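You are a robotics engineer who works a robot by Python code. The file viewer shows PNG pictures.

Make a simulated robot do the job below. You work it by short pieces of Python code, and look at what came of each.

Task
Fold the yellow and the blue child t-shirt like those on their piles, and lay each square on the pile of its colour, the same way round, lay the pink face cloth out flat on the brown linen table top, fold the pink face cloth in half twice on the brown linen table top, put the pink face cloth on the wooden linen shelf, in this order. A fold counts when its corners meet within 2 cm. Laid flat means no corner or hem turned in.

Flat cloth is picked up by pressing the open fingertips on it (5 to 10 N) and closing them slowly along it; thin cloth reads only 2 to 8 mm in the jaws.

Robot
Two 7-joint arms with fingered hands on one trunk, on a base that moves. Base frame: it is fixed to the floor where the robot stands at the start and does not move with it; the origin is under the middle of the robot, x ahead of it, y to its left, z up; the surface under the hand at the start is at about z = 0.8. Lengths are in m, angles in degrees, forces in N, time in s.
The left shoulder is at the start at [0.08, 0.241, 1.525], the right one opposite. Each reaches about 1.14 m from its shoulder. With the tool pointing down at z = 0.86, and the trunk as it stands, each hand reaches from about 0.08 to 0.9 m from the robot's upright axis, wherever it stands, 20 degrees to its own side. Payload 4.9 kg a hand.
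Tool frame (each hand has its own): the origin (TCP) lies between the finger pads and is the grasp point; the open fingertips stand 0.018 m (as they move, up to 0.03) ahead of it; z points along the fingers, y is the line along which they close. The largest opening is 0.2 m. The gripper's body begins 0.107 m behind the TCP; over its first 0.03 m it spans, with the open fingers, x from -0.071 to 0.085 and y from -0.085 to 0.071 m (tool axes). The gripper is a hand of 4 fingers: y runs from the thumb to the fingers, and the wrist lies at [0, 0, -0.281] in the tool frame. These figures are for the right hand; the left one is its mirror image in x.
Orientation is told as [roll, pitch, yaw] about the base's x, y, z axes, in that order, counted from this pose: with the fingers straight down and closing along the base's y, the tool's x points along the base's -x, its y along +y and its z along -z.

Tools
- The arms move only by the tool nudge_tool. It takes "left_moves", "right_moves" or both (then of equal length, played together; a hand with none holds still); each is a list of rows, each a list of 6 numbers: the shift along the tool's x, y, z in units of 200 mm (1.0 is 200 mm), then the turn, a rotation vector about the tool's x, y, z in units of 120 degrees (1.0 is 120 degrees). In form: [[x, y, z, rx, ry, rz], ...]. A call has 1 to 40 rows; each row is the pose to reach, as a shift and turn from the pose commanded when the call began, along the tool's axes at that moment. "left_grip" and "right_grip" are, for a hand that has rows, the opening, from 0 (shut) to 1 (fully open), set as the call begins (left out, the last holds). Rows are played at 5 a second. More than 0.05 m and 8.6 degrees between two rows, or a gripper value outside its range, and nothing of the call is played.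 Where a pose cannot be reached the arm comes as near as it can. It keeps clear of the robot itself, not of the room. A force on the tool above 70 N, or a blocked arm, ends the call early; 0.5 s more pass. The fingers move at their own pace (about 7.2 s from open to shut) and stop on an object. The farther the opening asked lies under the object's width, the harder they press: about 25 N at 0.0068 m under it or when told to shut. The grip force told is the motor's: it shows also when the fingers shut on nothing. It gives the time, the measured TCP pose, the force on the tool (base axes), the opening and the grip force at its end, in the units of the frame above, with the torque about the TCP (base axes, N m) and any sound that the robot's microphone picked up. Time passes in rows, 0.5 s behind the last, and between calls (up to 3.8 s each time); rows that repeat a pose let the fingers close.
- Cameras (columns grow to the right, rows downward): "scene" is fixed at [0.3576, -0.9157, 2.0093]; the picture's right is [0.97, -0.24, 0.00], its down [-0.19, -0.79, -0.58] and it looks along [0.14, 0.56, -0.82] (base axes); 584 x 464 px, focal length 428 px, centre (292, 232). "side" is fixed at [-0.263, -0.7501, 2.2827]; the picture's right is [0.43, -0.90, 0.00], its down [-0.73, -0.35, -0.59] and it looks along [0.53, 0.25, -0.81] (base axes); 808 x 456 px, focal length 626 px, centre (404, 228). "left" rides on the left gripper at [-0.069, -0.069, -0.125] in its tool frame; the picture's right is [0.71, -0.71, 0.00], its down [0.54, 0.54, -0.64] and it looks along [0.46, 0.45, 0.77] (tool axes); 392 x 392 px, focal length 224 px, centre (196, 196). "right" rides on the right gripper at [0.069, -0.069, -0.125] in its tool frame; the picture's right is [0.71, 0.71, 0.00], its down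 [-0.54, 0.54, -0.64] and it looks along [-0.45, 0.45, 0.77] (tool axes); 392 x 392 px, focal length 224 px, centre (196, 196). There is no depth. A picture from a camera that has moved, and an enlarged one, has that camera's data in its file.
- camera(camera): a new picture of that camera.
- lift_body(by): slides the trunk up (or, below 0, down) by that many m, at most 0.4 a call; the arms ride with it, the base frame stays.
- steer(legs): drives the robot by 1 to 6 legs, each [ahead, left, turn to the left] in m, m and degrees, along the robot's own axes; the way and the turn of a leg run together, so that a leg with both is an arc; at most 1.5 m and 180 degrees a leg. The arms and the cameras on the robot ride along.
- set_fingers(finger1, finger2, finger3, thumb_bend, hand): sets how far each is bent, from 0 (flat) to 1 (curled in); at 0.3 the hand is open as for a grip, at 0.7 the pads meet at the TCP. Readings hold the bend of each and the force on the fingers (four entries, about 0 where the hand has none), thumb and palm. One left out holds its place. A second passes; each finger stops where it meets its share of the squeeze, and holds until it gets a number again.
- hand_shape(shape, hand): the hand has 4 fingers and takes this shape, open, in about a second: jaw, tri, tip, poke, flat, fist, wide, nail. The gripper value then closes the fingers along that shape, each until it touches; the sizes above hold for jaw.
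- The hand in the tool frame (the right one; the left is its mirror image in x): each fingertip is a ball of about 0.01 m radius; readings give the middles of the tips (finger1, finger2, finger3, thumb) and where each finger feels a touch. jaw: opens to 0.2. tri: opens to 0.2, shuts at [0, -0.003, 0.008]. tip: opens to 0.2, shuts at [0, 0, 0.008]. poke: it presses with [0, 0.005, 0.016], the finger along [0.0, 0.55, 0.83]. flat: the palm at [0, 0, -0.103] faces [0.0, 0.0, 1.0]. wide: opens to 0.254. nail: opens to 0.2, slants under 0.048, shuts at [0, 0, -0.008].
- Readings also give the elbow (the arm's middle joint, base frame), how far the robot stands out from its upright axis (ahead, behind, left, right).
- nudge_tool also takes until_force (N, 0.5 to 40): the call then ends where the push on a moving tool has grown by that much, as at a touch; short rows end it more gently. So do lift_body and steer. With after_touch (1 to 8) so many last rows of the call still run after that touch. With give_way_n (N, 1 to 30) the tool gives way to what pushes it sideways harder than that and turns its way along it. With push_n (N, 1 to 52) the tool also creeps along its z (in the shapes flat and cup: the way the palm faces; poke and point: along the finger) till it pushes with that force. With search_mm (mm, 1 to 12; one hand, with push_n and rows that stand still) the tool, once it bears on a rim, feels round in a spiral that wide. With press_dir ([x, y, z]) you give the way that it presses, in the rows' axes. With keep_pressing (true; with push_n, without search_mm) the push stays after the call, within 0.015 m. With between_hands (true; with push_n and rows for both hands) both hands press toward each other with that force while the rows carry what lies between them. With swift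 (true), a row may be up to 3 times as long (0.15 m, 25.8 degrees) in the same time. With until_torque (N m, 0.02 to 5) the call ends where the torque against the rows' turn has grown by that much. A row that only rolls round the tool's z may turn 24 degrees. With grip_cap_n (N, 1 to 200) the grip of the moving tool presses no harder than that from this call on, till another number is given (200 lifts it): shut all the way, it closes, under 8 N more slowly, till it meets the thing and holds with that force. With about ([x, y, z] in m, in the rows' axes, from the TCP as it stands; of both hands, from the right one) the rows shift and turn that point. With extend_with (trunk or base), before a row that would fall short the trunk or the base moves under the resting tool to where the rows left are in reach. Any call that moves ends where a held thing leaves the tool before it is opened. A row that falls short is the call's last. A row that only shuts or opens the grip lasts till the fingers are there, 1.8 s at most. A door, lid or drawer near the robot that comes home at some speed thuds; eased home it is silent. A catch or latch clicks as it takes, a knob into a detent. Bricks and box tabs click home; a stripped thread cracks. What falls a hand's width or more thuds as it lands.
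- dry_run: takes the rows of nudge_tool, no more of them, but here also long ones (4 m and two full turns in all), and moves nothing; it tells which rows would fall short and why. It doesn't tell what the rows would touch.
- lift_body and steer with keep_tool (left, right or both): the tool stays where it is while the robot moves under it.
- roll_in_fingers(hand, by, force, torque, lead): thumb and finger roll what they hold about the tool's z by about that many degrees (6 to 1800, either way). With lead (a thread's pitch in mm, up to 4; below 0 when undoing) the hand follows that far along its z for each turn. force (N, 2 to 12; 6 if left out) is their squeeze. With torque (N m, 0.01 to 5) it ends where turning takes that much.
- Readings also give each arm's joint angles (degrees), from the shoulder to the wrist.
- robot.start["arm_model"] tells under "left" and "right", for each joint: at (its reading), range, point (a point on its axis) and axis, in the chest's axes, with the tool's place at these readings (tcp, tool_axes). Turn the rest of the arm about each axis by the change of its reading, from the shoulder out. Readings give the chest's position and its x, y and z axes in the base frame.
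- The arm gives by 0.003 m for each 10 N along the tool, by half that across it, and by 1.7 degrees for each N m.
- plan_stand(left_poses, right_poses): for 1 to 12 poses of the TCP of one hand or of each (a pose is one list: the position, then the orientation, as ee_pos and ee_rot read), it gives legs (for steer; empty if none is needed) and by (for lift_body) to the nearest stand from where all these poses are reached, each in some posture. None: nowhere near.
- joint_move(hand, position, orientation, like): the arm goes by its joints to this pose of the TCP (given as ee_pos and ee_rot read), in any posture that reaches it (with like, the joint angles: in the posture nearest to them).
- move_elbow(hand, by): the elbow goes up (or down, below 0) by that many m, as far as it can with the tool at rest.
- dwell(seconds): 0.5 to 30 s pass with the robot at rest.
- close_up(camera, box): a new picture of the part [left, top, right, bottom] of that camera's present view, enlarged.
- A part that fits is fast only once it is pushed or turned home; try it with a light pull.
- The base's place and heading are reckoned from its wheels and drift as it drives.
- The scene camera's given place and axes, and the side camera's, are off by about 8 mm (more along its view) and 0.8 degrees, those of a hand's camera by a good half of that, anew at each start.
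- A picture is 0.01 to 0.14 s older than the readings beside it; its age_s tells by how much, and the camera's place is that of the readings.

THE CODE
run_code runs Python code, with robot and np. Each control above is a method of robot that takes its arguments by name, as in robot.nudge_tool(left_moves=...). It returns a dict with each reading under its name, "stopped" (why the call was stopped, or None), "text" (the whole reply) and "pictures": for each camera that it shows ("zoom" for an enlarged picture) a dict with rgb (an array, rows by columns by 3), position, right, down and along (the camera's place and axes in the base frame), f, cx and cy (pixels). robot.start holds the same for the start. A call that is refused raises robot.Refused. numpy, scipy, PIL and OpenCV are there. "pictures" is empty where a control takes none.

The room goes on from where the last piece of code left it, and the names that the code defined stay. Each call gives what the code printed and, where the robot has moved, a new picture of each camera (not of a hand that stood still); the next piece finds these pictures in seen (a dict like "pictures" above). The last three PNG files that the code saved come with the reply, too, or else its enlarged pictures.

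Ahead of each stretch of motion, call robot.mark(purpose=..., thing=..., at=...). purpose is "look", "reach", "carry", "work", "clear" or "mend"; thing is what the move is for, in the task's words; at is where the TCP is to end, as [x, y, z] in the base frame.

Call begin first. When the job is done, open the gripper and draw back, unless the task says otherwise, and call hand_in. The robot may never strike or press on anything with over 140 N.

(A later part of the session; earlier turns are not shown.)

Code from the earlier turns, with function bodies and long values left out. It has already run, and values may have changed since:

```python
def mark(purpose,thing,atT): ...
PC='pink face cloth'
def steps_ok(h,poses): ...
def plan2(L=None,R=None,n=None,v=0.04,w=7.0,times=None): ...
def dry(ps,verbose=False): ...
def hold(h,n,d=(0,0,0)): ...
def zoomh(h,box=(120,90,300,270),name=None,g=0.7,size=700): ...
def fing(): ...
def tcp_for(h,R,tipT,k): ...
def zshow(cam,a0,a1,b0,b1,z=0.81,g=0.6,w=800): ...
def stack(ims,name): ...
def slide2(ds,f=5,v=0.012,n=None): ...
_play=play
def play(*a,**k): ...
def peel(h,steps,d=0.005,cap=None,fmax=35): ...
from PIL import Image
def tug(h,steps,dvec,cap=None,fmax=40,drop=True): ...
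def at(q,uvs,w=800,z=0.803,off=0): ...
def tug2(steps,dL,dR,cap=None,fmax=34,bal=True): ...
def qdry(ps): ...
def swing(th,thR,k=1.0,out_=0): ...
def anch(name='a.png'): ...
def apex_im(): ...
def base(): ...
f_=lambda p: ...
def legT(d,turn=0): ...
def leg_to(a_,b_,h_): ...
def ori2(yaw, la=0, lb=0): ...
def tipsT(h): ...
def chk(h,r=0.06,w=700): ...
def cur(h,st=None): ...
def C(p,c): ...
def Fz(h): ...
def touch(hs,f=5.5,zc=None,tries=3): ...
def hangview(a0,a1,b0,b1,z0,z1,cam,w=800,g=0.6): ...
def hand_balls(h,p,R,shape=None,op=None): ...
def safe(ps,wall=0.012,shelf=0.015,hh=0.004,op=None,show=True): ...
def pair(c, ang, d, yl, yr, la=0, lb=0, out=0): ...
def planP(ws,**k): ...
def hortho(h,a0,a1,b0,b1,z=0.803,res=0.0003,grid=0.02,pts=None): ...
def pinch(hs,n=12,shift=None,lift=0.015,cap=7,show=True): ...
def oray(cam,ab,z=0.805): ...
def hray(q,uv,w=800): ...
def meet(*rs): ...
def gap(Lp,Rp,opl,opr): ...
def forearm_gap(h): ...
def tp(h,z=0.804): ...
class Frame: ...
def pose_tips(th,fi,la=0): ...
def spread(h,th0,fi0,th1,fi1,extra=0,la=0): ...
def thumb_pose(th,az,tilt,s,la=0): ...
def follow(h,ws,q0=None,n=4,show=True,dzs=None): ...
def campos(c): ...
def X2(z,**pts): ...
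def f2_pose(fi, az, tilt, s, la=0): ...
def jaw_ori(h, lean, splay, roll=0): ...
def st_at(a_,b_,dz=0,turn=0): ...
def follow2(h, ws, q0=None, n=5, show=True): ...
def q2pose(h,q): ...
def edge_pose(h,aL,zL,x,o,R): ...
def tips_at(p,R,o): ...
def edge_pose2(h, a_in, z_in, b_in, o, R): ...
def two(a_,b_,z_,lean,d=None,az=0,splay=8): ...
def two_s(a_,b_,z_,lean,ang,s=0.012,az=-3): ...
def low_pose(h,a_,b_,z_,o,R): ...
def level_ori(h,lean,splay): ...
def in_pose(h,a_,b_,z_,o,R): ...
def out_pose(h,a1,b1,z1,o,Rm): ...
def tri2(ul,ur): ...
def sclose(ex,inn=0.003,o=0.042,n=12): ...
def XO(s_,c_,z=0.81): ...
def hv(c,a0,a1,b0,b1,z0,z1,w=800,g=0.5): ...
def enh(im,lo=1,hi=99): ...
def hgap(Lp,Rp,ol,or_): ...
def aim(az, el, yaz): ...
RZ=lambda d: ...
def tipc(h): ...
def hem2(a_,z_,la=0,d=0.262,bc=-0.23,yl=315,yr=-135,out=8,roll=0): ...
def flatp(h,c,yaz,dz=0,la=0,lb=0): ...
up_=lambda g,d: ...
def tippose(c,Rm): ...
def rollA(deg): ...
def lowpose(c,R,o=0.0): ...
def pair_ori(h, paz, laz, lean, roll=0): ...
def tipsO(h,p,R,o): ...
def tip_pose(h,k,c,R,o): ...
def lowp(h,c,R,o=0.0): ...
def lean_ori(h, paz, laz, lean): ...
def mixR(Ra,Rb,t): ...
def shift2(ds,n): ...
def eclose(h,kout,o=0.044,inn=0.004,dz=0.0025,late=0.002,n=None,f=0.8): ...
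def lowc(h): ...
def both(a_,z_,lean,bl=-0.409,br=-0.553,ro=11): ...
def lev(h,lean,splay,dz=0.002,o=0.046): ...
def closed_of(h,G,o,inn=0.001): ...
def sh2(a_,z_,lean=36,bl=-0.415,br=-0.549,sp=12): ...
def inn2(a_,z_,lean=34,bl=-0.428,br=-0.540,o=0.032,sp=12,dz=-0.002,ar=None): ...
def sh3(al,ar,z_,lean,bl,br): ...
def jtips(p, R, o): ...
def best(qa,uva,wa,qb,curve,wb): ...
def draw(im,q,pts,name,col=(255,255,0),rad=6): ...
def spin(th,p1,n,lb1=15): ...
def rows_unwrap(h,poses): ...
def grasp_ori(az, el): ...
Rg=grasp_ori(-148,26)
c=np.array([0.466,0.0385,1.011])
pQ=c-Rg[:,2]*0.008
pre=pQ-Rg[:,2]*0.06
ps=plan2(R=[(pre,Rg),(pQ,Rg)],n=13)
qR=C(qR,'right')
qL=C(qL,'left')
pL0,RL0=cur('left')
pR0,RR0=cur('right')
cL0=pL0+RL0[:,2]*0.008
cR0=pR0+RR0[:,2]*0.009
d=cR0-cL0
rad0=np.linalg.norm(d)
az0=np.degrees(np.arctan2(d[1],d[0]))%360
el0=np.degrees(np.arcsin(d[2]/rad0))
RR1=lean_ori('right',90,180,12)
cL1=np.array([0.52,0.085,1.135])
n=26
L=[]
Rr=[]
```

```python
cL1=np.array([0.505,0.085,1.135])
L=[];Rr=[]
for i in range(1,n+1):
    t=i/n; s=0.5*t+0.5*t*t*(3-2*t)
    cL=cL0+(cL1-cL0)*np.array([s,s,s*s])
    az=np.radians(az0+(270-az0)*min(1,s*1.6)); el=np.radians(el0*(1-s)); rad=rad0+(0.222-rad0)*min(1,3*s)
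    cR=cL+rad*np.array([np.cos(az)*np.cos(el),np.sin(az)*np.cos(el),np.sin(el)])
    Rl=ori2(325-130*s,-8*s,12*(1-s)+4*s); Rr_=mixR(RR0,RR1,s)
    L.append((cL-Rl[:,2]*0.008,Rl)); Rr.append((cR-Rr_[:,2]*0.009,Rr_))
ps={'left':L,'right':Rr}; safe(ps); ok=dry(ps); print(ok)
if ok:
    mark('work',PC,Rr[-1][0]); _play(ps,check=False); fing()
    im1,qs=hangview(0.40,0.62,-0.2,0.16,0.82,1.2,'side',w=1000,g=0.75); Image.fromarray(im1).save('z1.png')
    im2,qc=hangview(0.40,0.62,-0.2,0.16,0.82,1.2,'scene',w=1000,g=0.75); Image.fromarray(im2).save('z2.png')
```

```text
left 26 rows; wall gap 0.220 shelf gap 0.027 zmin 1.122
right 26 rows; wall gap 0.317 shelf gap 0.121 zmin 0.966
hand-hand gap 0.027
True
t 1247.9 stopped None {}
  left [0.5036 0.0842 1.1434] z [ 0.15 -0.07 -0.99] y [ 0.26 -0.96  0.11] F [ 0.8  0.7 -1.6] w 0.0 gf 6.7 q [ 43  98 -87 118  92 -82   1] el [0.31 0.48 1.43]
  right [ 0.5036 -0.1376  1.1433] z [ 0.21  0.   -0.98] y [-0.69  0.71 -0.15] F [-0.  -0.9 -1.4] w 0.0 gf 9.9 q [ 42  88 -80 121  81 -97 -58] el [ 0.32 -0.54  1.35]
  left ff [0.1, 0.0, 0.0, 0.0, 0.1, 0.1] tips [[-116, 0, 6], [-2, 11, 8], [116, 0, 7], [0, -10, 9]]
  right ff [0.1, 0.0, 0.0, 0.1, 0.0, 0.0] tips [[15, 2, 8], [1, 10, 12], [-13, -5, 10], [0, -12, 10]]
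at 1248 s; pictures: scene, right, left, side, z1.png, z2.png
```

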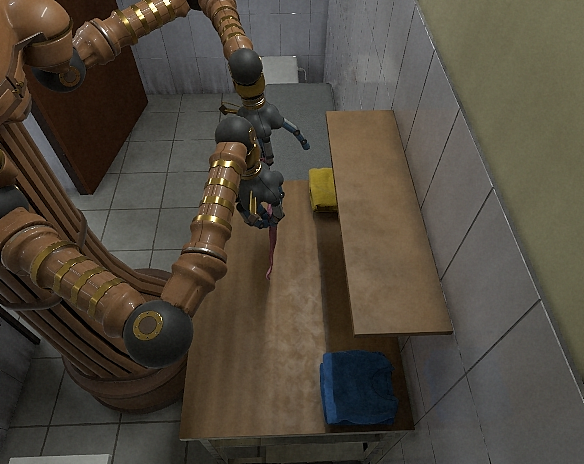

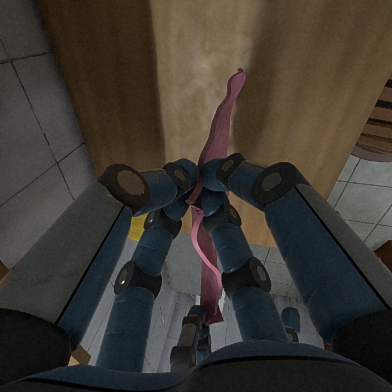

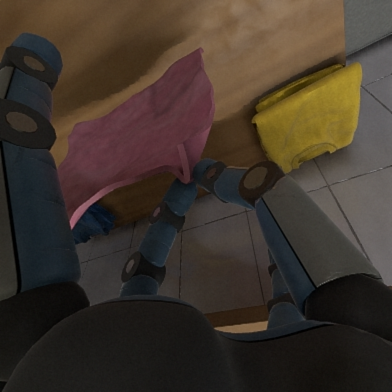

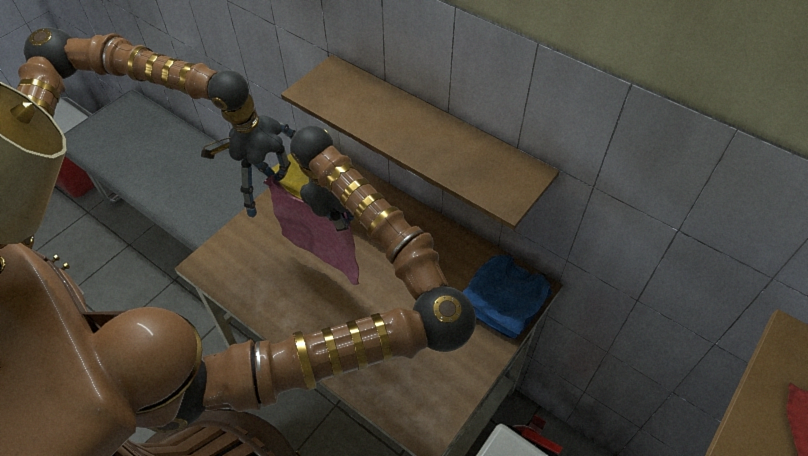

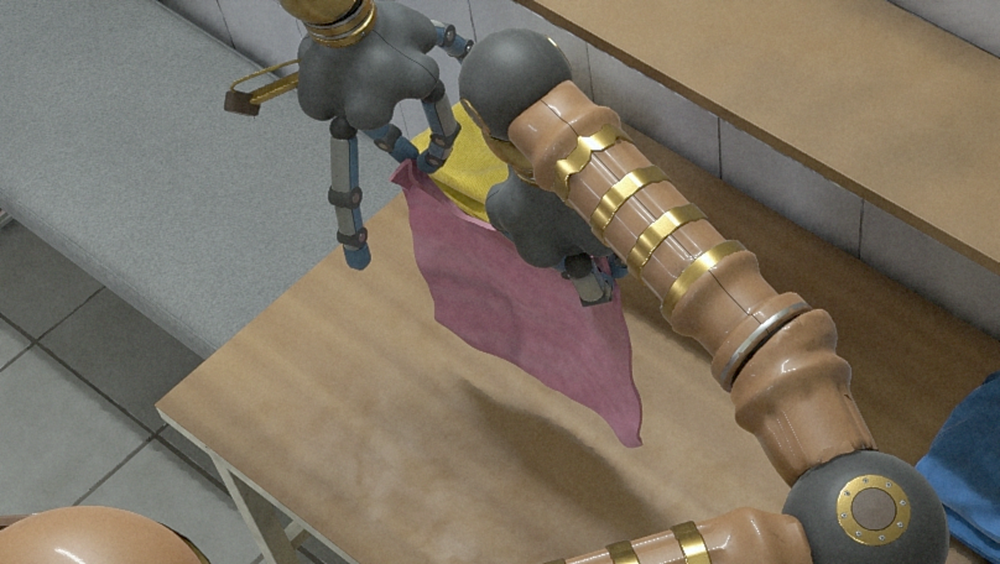

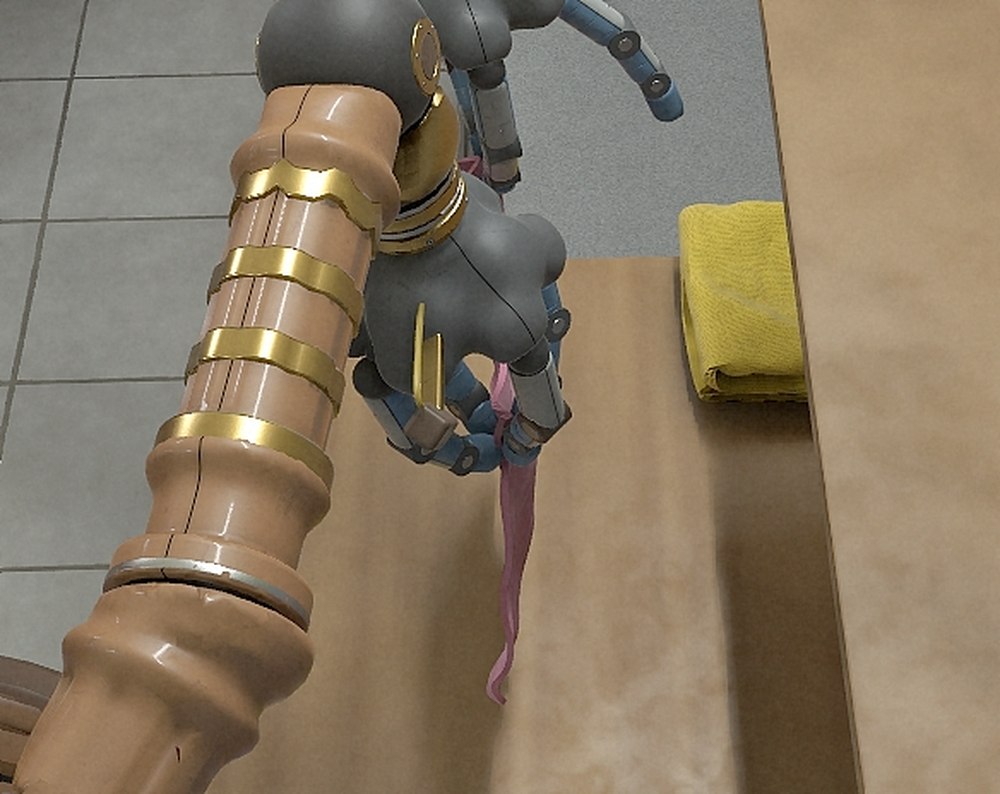

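```python
pl=C(robot.camera(camera='left')['pictures']['left'],'left')
print('BR',meet(hray(qs,(640,444),1000),hray(qc,(505,703),1000)))
print('BL',meet(hray(qs,(437,320),1000),hray(pl,(202,49),392)))
imL,qL=zoomh('left',[50,30,260,240],'z1.png',0.75,900); qL=C(qL,'left')
imR,qR=zoomh('right',[90,50,370,330],'z2.png',0.75,900); qR=C(qR,'right')
```

```text
BR (array([ 0.4997, -0.1656,  0.883 ]), [0.0005, 0.0005])
BL (array([0.4905, 0.1013, 0.8832]), [0.0028, 0.0028])
at 1249 s; pictures: z1.png, z2.png
```

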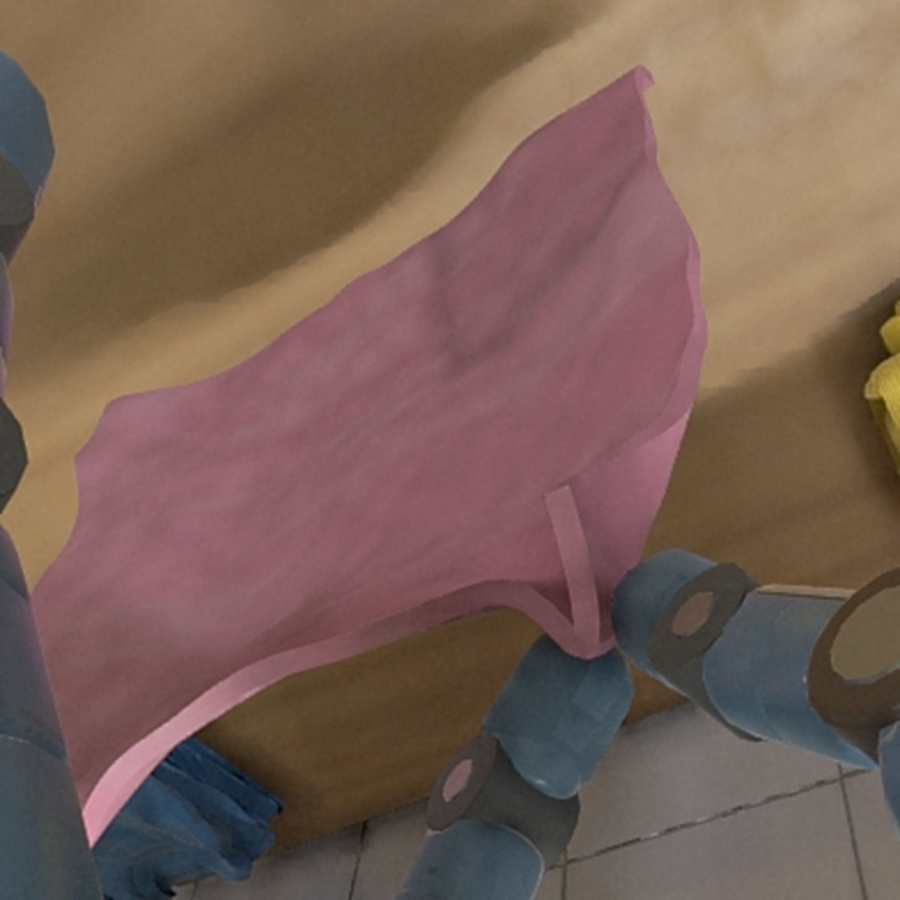

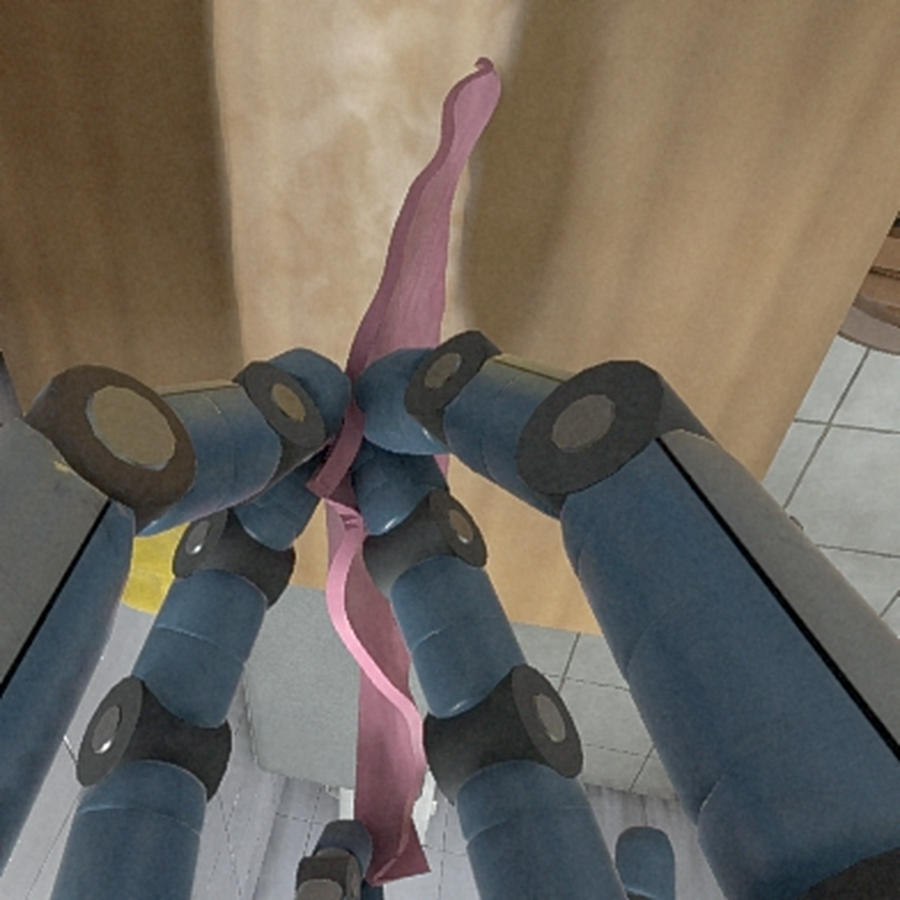

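```python
pL0,RL0=cur('left'); pR0,RR0=cur('right')
def two(a,z,lean_l,lean_r,bl=0.085,br=-0.139,yl=190):
    Rl=ori2(yl,-lean_l,2); Rr_=lean_ori('right',90,180,lean_r)
    return (np.array([a,bl,z])-Rl[:,2]*0.008,Rl),(np.array([a,br,z])-Rr_[:,2]*0.009,Rr_)
w1=[two(0.535,1.085,12,14),two(0.585,1.066,14,16)]
ps1=planP(w1,n=10); 
w2=[two(0.578,1.050,14,16),two(0.555,1.030,14,16),two(0.47,0.952,15,18),two(0.39,0.875,16,20),two(0.348,0.835,17,22),two(0.332,0.818,18,23)]
az_=np.array([[0.585,1.066]]+[[0.578,1.050],[0.555,1.030],[0.47,0.952],[0.39,0.875],[0.348,0.835],[0.332,0.818]])
sl=np.r_[0,np.cumsum(np.linalg.norm(np.diff(az_,axis=0),axis=1))]
n=24; t=np.arange(1,n+1)/n; s=(0.55*t+0.45*t*t*(3-2*t))*sl[-1]
rows2=[two(np.interp(x,sl,az_[:,0]),np.interp(x,sl,az_[:,1]),14+4*x/sl[-1],16+7*x/sl[-1]) for x in s]
ps={'left':ps1['left']+[ps1['left'][-1]]*2+[r_[0] for r_ in rows2],'right':ps1['right']+[ps1['right'][-1]]*2+[r_[1] for r_ in rows2]}
safe(ps,shelf=0.004); print(dry(ps))
P,rr=hand_balls('left',*ps['left'][-1]); print(P[np.argsort(P[:,2])[:4]].round(3))
```

```text
left 36 rows; wall gap 0.142 shelf gap 0.013 zmin 0.778
right 36 rows; wall gap 0.242 shelf gap 0.063 zmin 0.804
hand-hand gap 0.078
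True
[[0.191 0.059 0.788]
 [0.192 0.061 0.809]
 [0.33  0.095 0.817]
 [0.334 0.075 0.819]]
at 1249 s; pictures: scene, side
```

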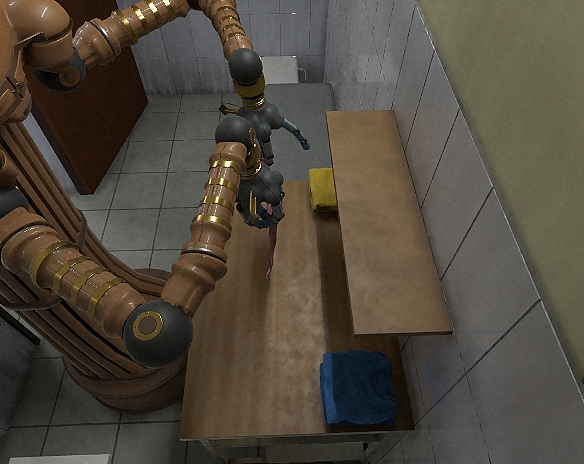

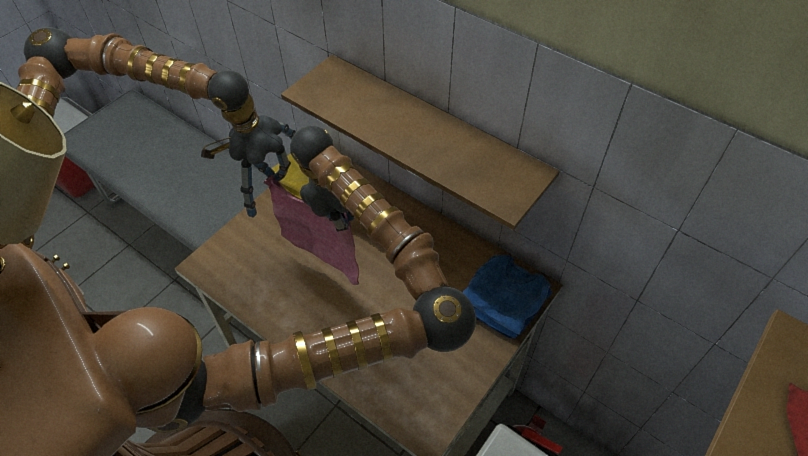

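```python
rows2=[two(np.interp(x,sl,az_[:,0]),np.interp(x,sl,az_[:,1]),14-2*x/sl[-1],16+7*x/sl[-1]) for x in s]
k=12
ps={'left':ps1['left']+[ps1['left'][-1]]*1+[r_[0] for r_ in rows2[:k]],'right':ps1['right']+[ps1['right'][-1]]*1+[r_[1] for r_ in rows2[:k]]}
mark('carry',PC,rows2[-1][1][0]); _play(ps); fing()
im1,qs=hangview(0.40,0.65,-0.2,0.16,0.80,1.0,'side',w=1000,g=0.75); Image.fromarray(im1).save('z1.png')
im2,qc=hangview(0.40,0.65,-0.2,0.16,0.80,1.0,'scene',w=1000,g=0.75); Image.fromarray(im2).save('z2.png')
```

```text
t 1253.8 stopped None {}
  left [0.4575 0.0859 0.9496] z [ 0.22 -0.03 -0.98] y [ 0.17 -0.98  0.07] F [-0.1  0.8 -0.1] w 0.0 gf 6.6 q [  42   86 -107  125   64  -76    8] el [0.32 0.48 1.32]
  right [ 0.4558 -0.1394  0.95  ] z [ 0.33  0.   -0.94] y [-0.67  0.71 -0.24] F [-2.9 -0.6  0.3] w 0.0 gf 9.6 q [  47   74 -103  130   50  -88  -50] el [ 0.28 -0.56  1.23]
  left ff [0.0, 0.0, 0.0, 0.0, 0.1, 0.0] tips [[-116, 0, 6], [-2, 11, 8], [116, 0, 7], [0, -10, 9]]
  right ff [0.0, 0.0, 0.0, 0.1, 0.0, 0.1] tips [[15, 2, 8], [1, 10, 12], [-13, -5, 10], [0, -12, 10]]
at 1254 s; pictures: scene, right, left, side, z1.png, z2.png
```

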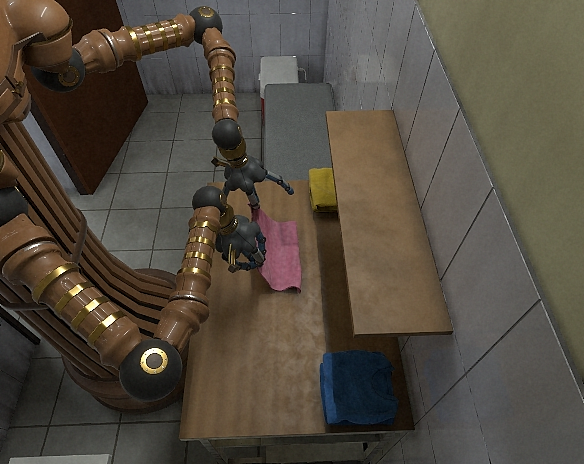

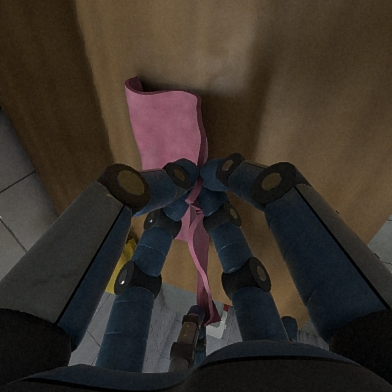

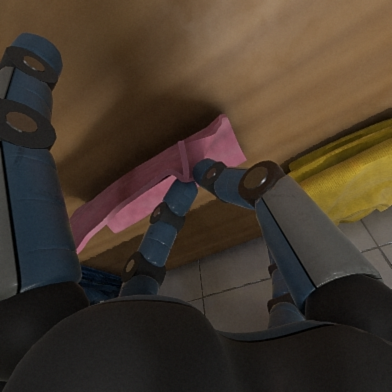

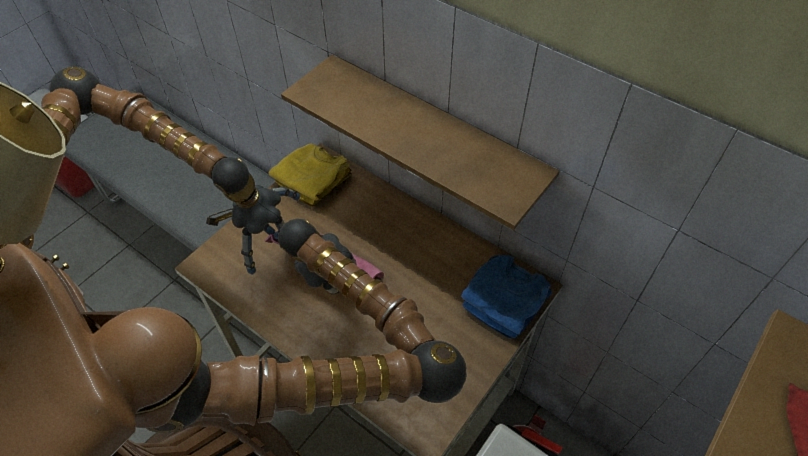

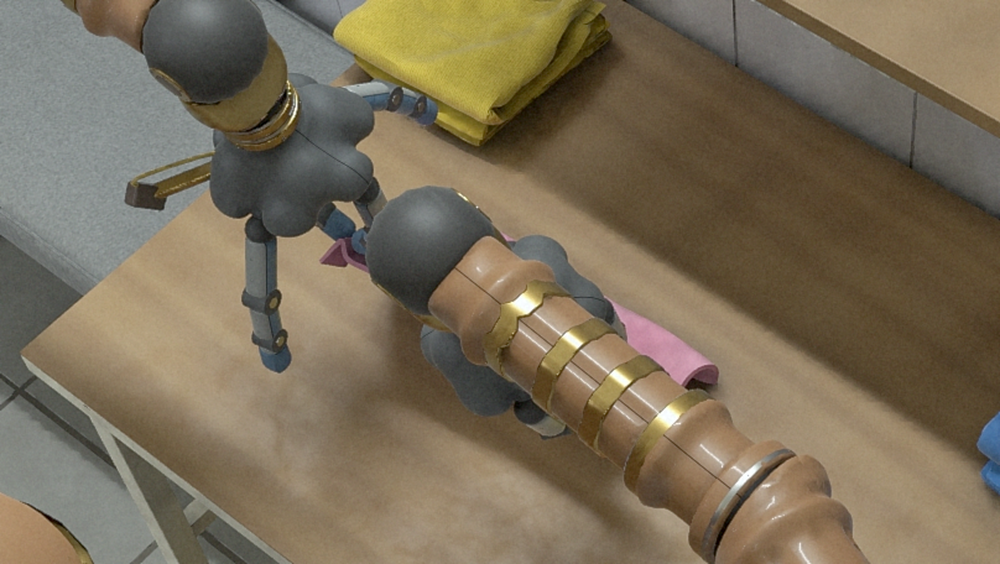

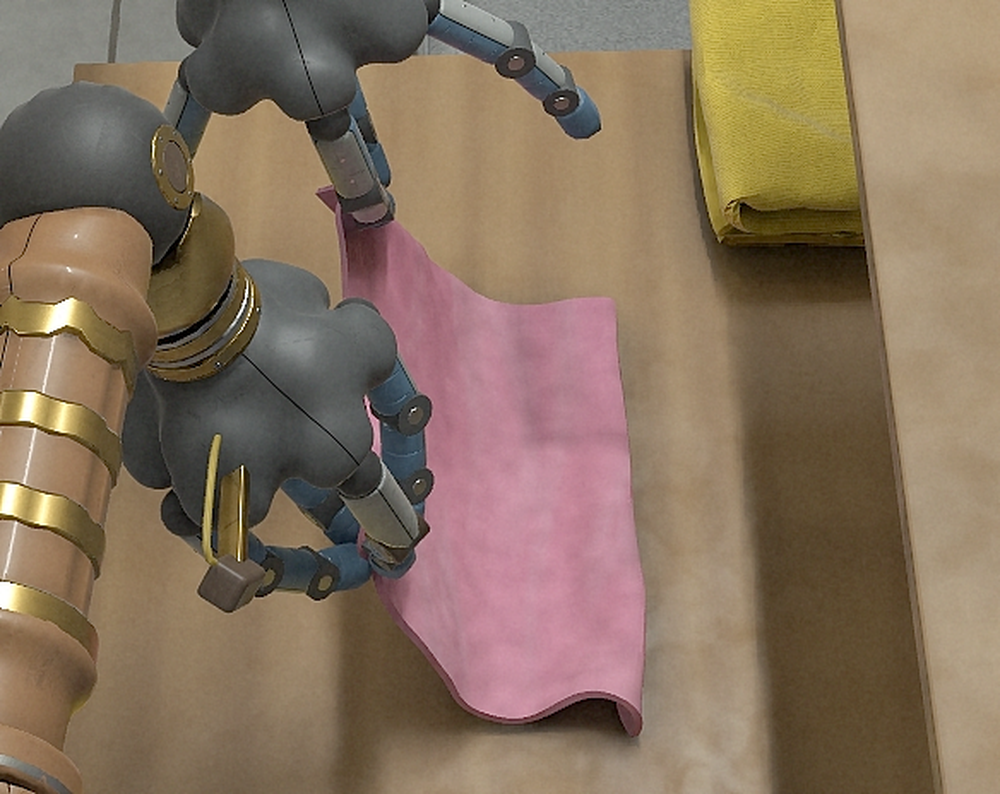

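```python
imR,qR=zoomh('right',[105,55,225,175],'z1.png',0.75,900); qR=C(qR,'right')
im2,qc=hangview(0.49,0.62,-0.2,-0.08,0.80,0.83,'scene',w=900,g=0.75); Image.fromarray(im2).save('z2.png')
im1,qs=hangview(0.49,0.62,-0.2,-0.08,0.80,0.83,'side',w=900,g=0.75); Image.fromarray(im1).save('z3.png')
```

```text
at 1254 s; pictures: z1.png, z2.png, z3.png
```

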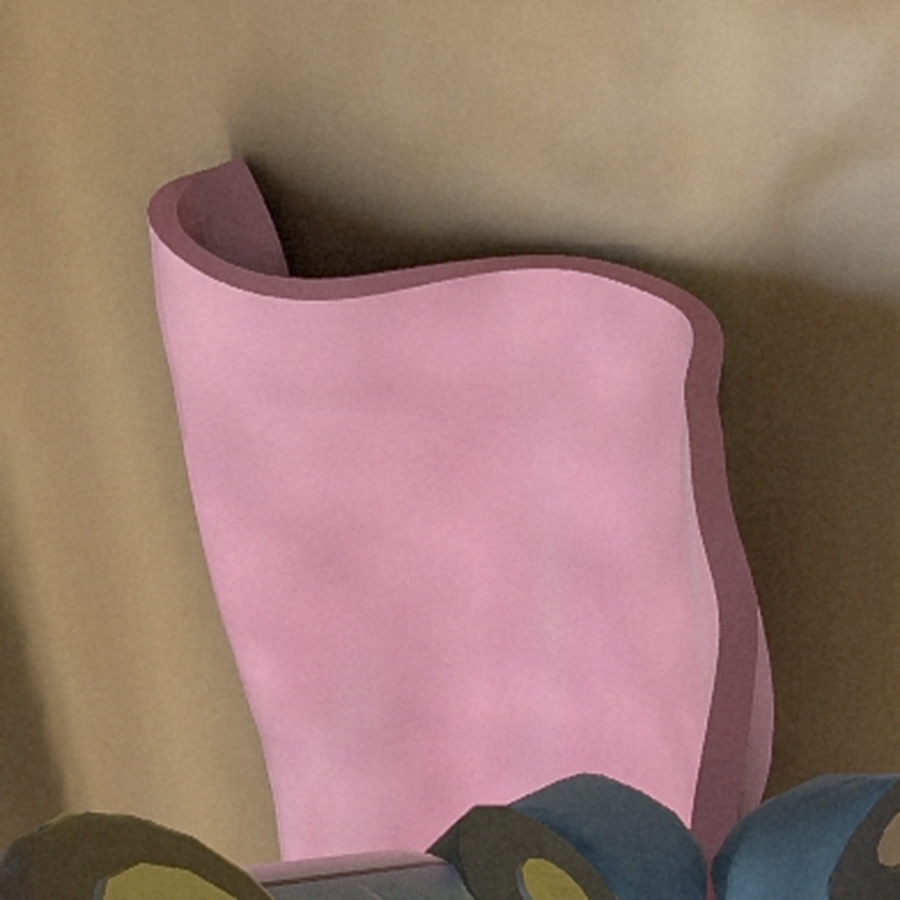

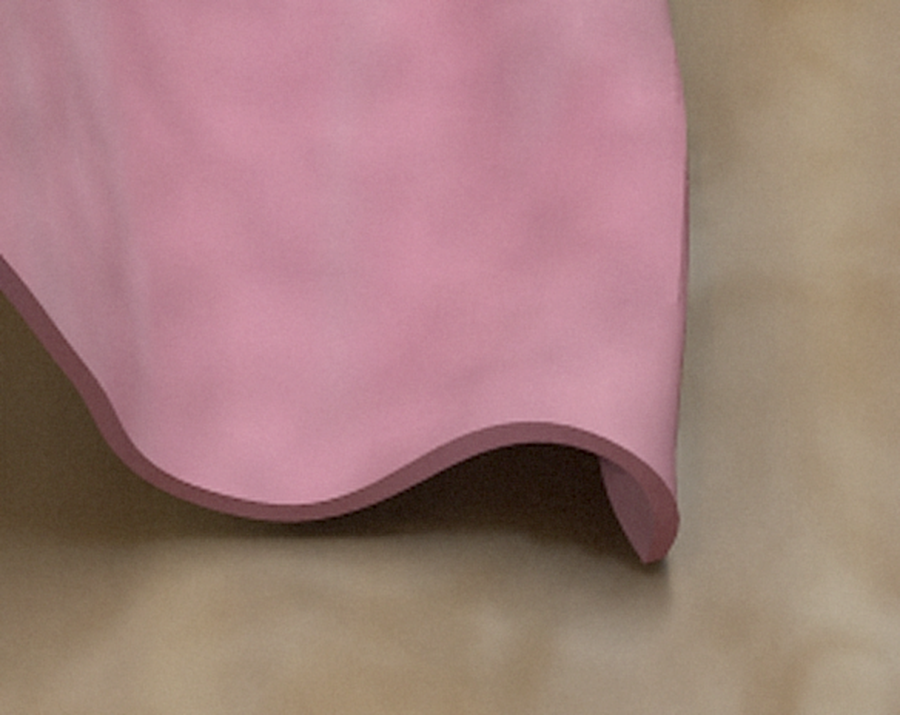

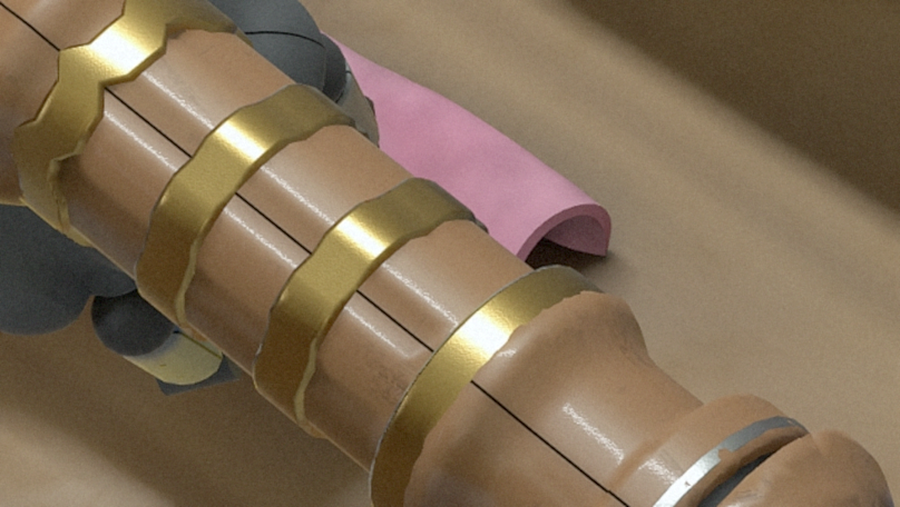

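```python
print('hook tip',at(qc,[(645,563)],900,0.801),at(qs,[(606,255)],900,0.801),'valley',at(qc,[(290,520)],900,0.802))
im2,qc=hangview(0.40,0.65,-0.2,0.16,0.80,1.0,'scene',w=1000,g=0.75)
print('far left',at(qc,[(612,298),(510,303),(630,450),(640,560)],1000,0.803))
```

```text
hook tip [[ 0.588  -0.1724  0.801 ]] [[ 0.5897 -0.1726  0.801 ]] valley [[ 0.5272 -0.1627  0.802 ]]
far left [[ 0.5893  0.1164  0.803 ]
 [ 0.5296  0.1145  0.803 ]
 [ 0.5952  0.0081  0.803 ]
 [ 0.5975 -0.0648  0.803 ]]
at 1254 s; pictures: 2434_zoom.png
```

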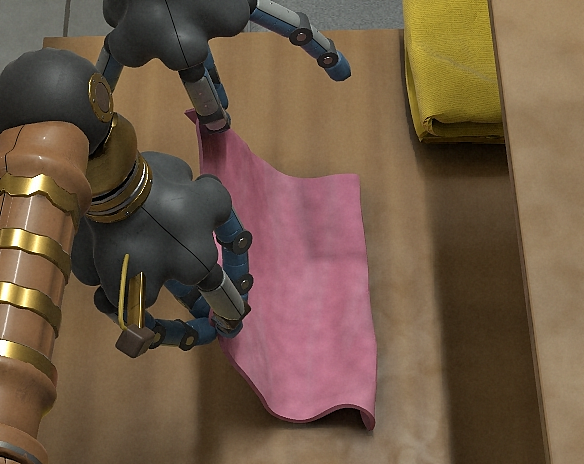

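```python
rows=[two(0.458-0.058*t,0.9415-0.017*t,13,20,bl=0.087,br=-0.141) for t in np.linspace(0,1,8)[1:]]
ps={'left':[r_[0] for r_ in rows],'right':[r_[1] for r_ in rows]}
_play(ps); fing()
im2,qc=hangview(0.36,0.65,-0.2,0.16,0.80,0.95,'scene',w=1000,g=0.75); Image.fromarray(im2).save('z2.png')
imR,qR=zoomh('right',[65,55,225,215],'z1.png',0.75,800); qR=C(qR,'right')
```

```text
t 1256.2 stopped None {}
  left [0.3975 0.087  0.9319] z [ 0.23 -0.03 -0.97] y [ 0.17 -0.98  0.07] F [-0.4 -0.2 -1. ] w 0.0 gf 6.9 q [  44   84 -111  133   57  -78   16] el [0.31 0.48 1.3 ]
  right [ 0.3971 -0.1414  0.933 ] z [ 0.34  0.   -0.94] y [-0.67  0.71 -0.24] F [-0.4 -1.3 -2.1] w 0.0 gf 10.2 q [  50   72 -109  137   44  -91  -45] el [ 0.26 -0.57  1.21]
  left ff [0.1, 0.0, 0.1, 0.0, 0.0, 0.0] tips [[-116, 0, 6], [-2, 11, 9], [116, 0, 7], [0, -10, 9]]
  right ff [0.0, 0.0, 0.0, 0.0, 0.0, 0.1] tips [[15, 2, 8], [1, 10, 12], [-13, -5, 10], [0, -12, 10]]
at 1256 s; pictures: scene, right, left, side, z2.png, z1.png
```

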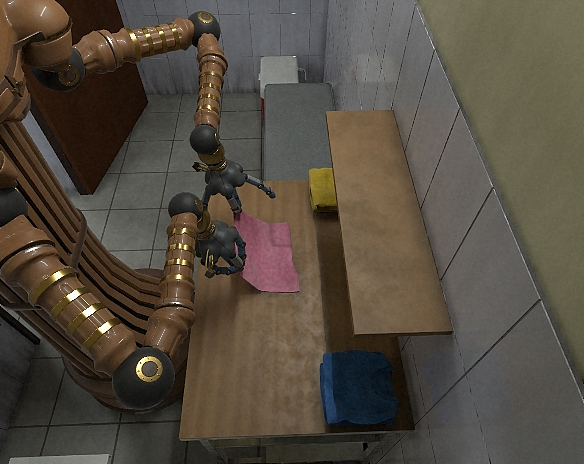

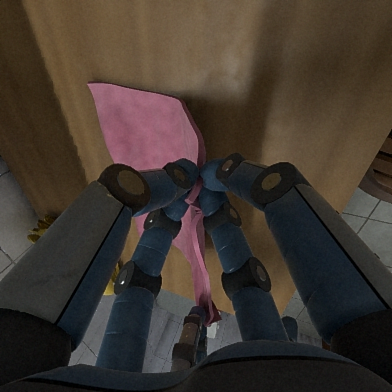

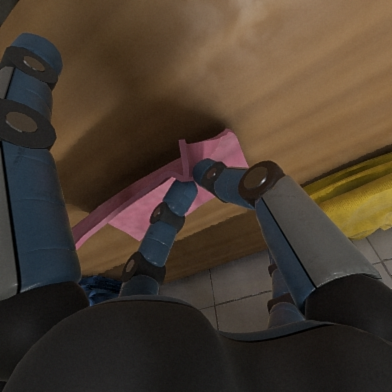

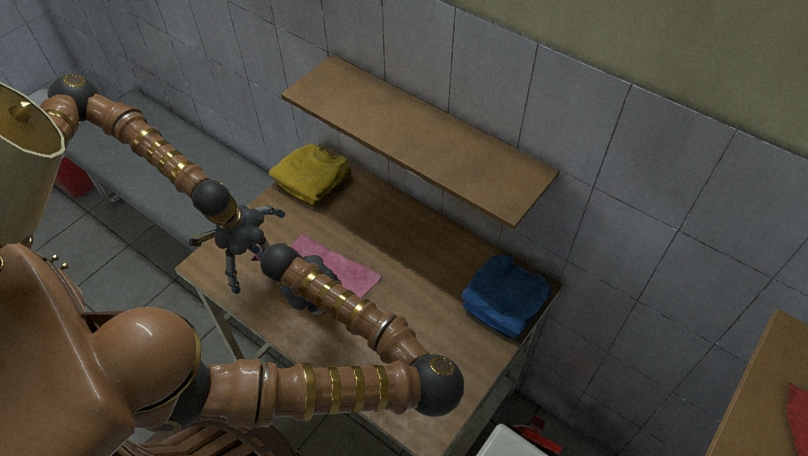

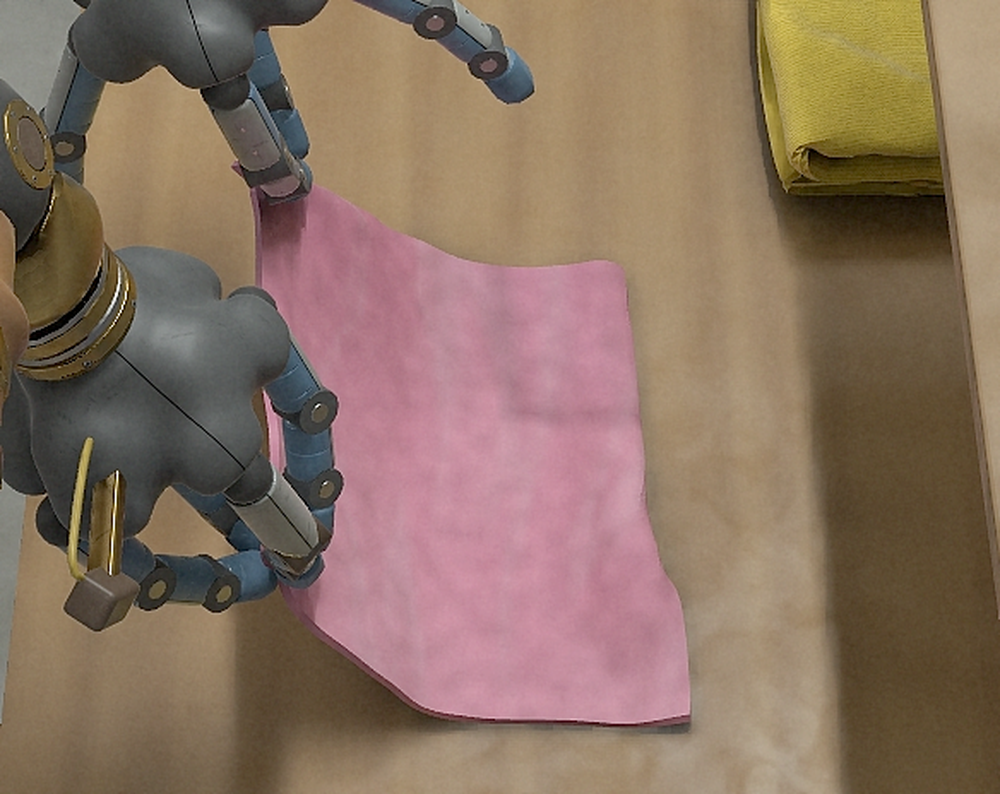

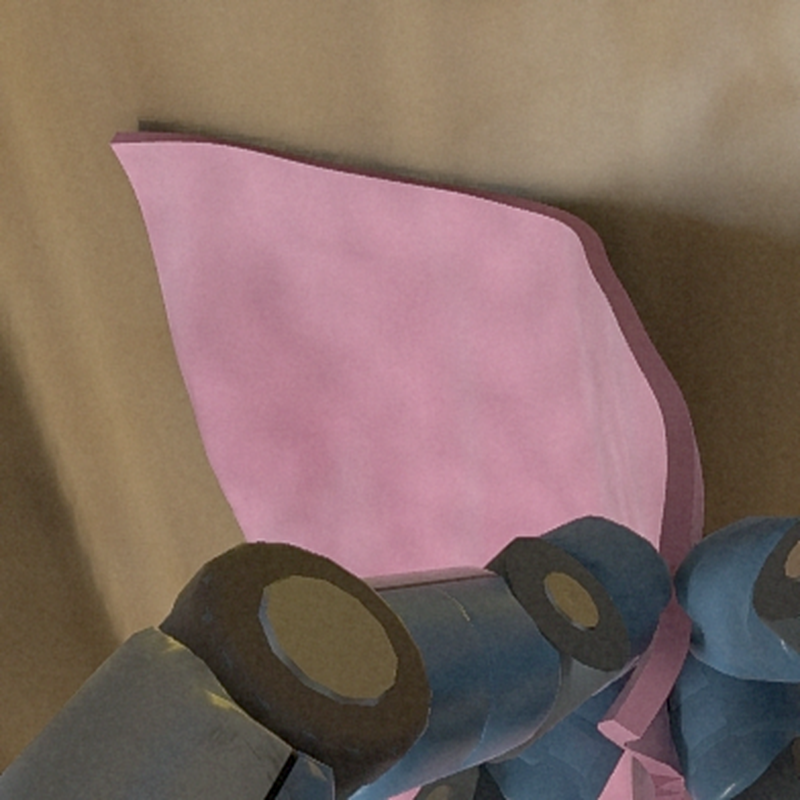

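```python
print(at(qc,[(625,268),(637,400),(650,530),(690,718),(430,712),(480,265)],1000,0.803))
imL,qL=zoomh('left',[170,100,270,200],'z1.png',0.75,800); qL=C(qL,'left')
im2,qc2=hangview(0.5,0.62,0.04,0.14,0.80,0.82,'scene',w=800,g=0.75); Image.fromarray(im2).save('z2.png')
im1,qs2=hangview(0.5,0.62,0.04,0.14,0.80,0.82,'side',w=800,g=0.75); Image.fromarray(im1).save('z3.png')
```

```text
[[ 0.5657  0.1067  0.803 ]
 [ 0.5693  0.0205  0.803 ]
 [ 0.5732 -0.0589  0.803 ]
 [ 0.5885 -0.1654  0.803 ]
 [ 0.4645 -0.1583  0.803 ]
 [ 0.4883  0.1111  0.803 ]]
at 1256 s; pictures: z1.png, z2.png, z3.png
```

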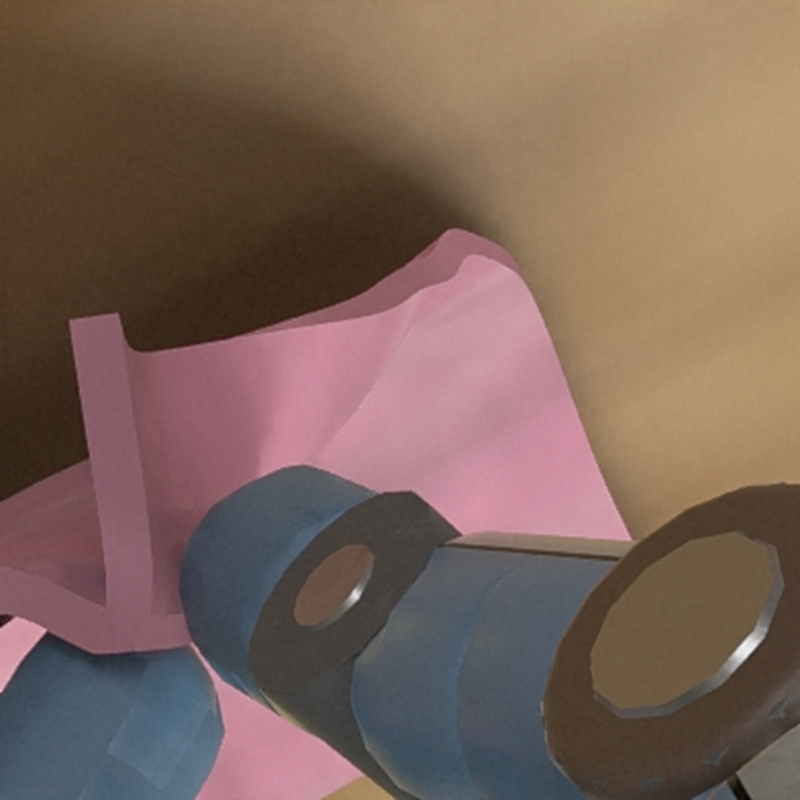

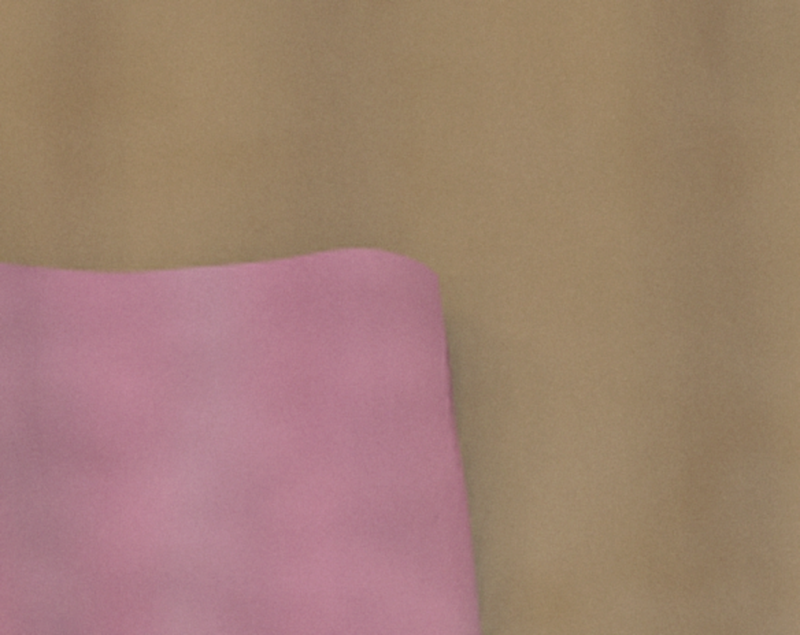

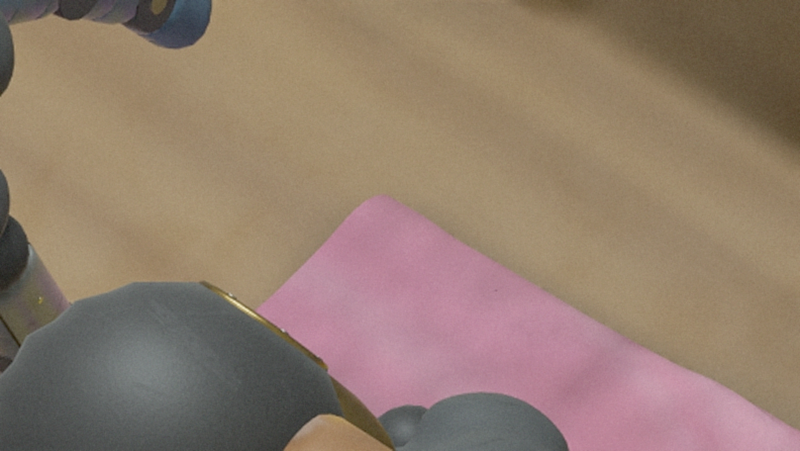

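```python
pts=np.array([[0.400,0.9245],[0.378,0.905],[0.355,0.880],[0.335,0.850],[0.324,0.830],[0.319,0.817]])
sl=np.r_[0,np.cumsum(np.linalg.norm(np.diff(pts,axis=0),axis=1))]
n=11; t=np.arange(1,n+1)/n; s=(0.6*t+0.4*t*t*(3-2*t))*sl[-1]
rows=[two(np.interp(x,sl,pts[:,0]),np.interp(x,sl,pts[:,1]),13-x/sl[-1],20+3*x/sl[-1],bl=0.087,br=-0.141) for x in s]
ps={'left':[r_[0] for r_ in rows],'right':[(r_[1][0]+np.array([0.004,0,0.001])*tt,r_[1][1]) for r_,tt in zip(rows,t)]}
safe(ps); _play(ps); fing()
im2,qc=hangview(0.26,0.62,-0.2,0.16,0.80,0.85,'scene',w=1000,g=0.75); Image.fromarray(im2).save('z2.png')
imR,qR=zoomh('right',[60,90,300,330],'z1.png',0.75,800); qR=C(qR,'right')
imL,qL=zoomh('left',[60,70,300,310],'z3.png',0.75,800); qL=C(qL,'left')
```

```text
left 11 rows; wall gap 0.332 shelf gap 0.238 zmin 0.792
right 11 rows; wall gap 0.438 shelf gap 0.288 zmin 0.804
hand-hand gap 0.081
t 1259.6 stopped None {}
  left [0.3179 0.0873 0.8252] z [ 0.21 -0.04 -0.98] y [ 0.16 -0.98  0.07] F [-0.3 -0.6  1.2] w 0.0 gf 7.1 q [  44   75 -127  134   40  -77   22] el [0.29 0.48 1.22]
  right [ 0.3204 -0.1409  0.8266] z [ 0.39  0.   -0.92] y [-0.65  0.71 -0.27] F [-1.2 -0.7  2. ] w 0.0 gf 4.3 q [  52   65 -130  138   21  -88  -37] el [ 0.23 -0.57  1.15]
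  left ff [0.0, 0.1, 0.1, 0.0, 0.0, 0.0] tips [[-116, 0, 6], [0, 11, 9], [116, 0, 7], [0, -10, 9]]
  right ff [0.1, 0.1, 0.0, 0.1, 0.0, 0.0] tips [[14, 2, 9], [1, 10, 12], [-13, -5, 10], [0, -12, 10]]
at 1260 s; pictures: scene, right, left, side, z2.png, z1.png, z3.png
```

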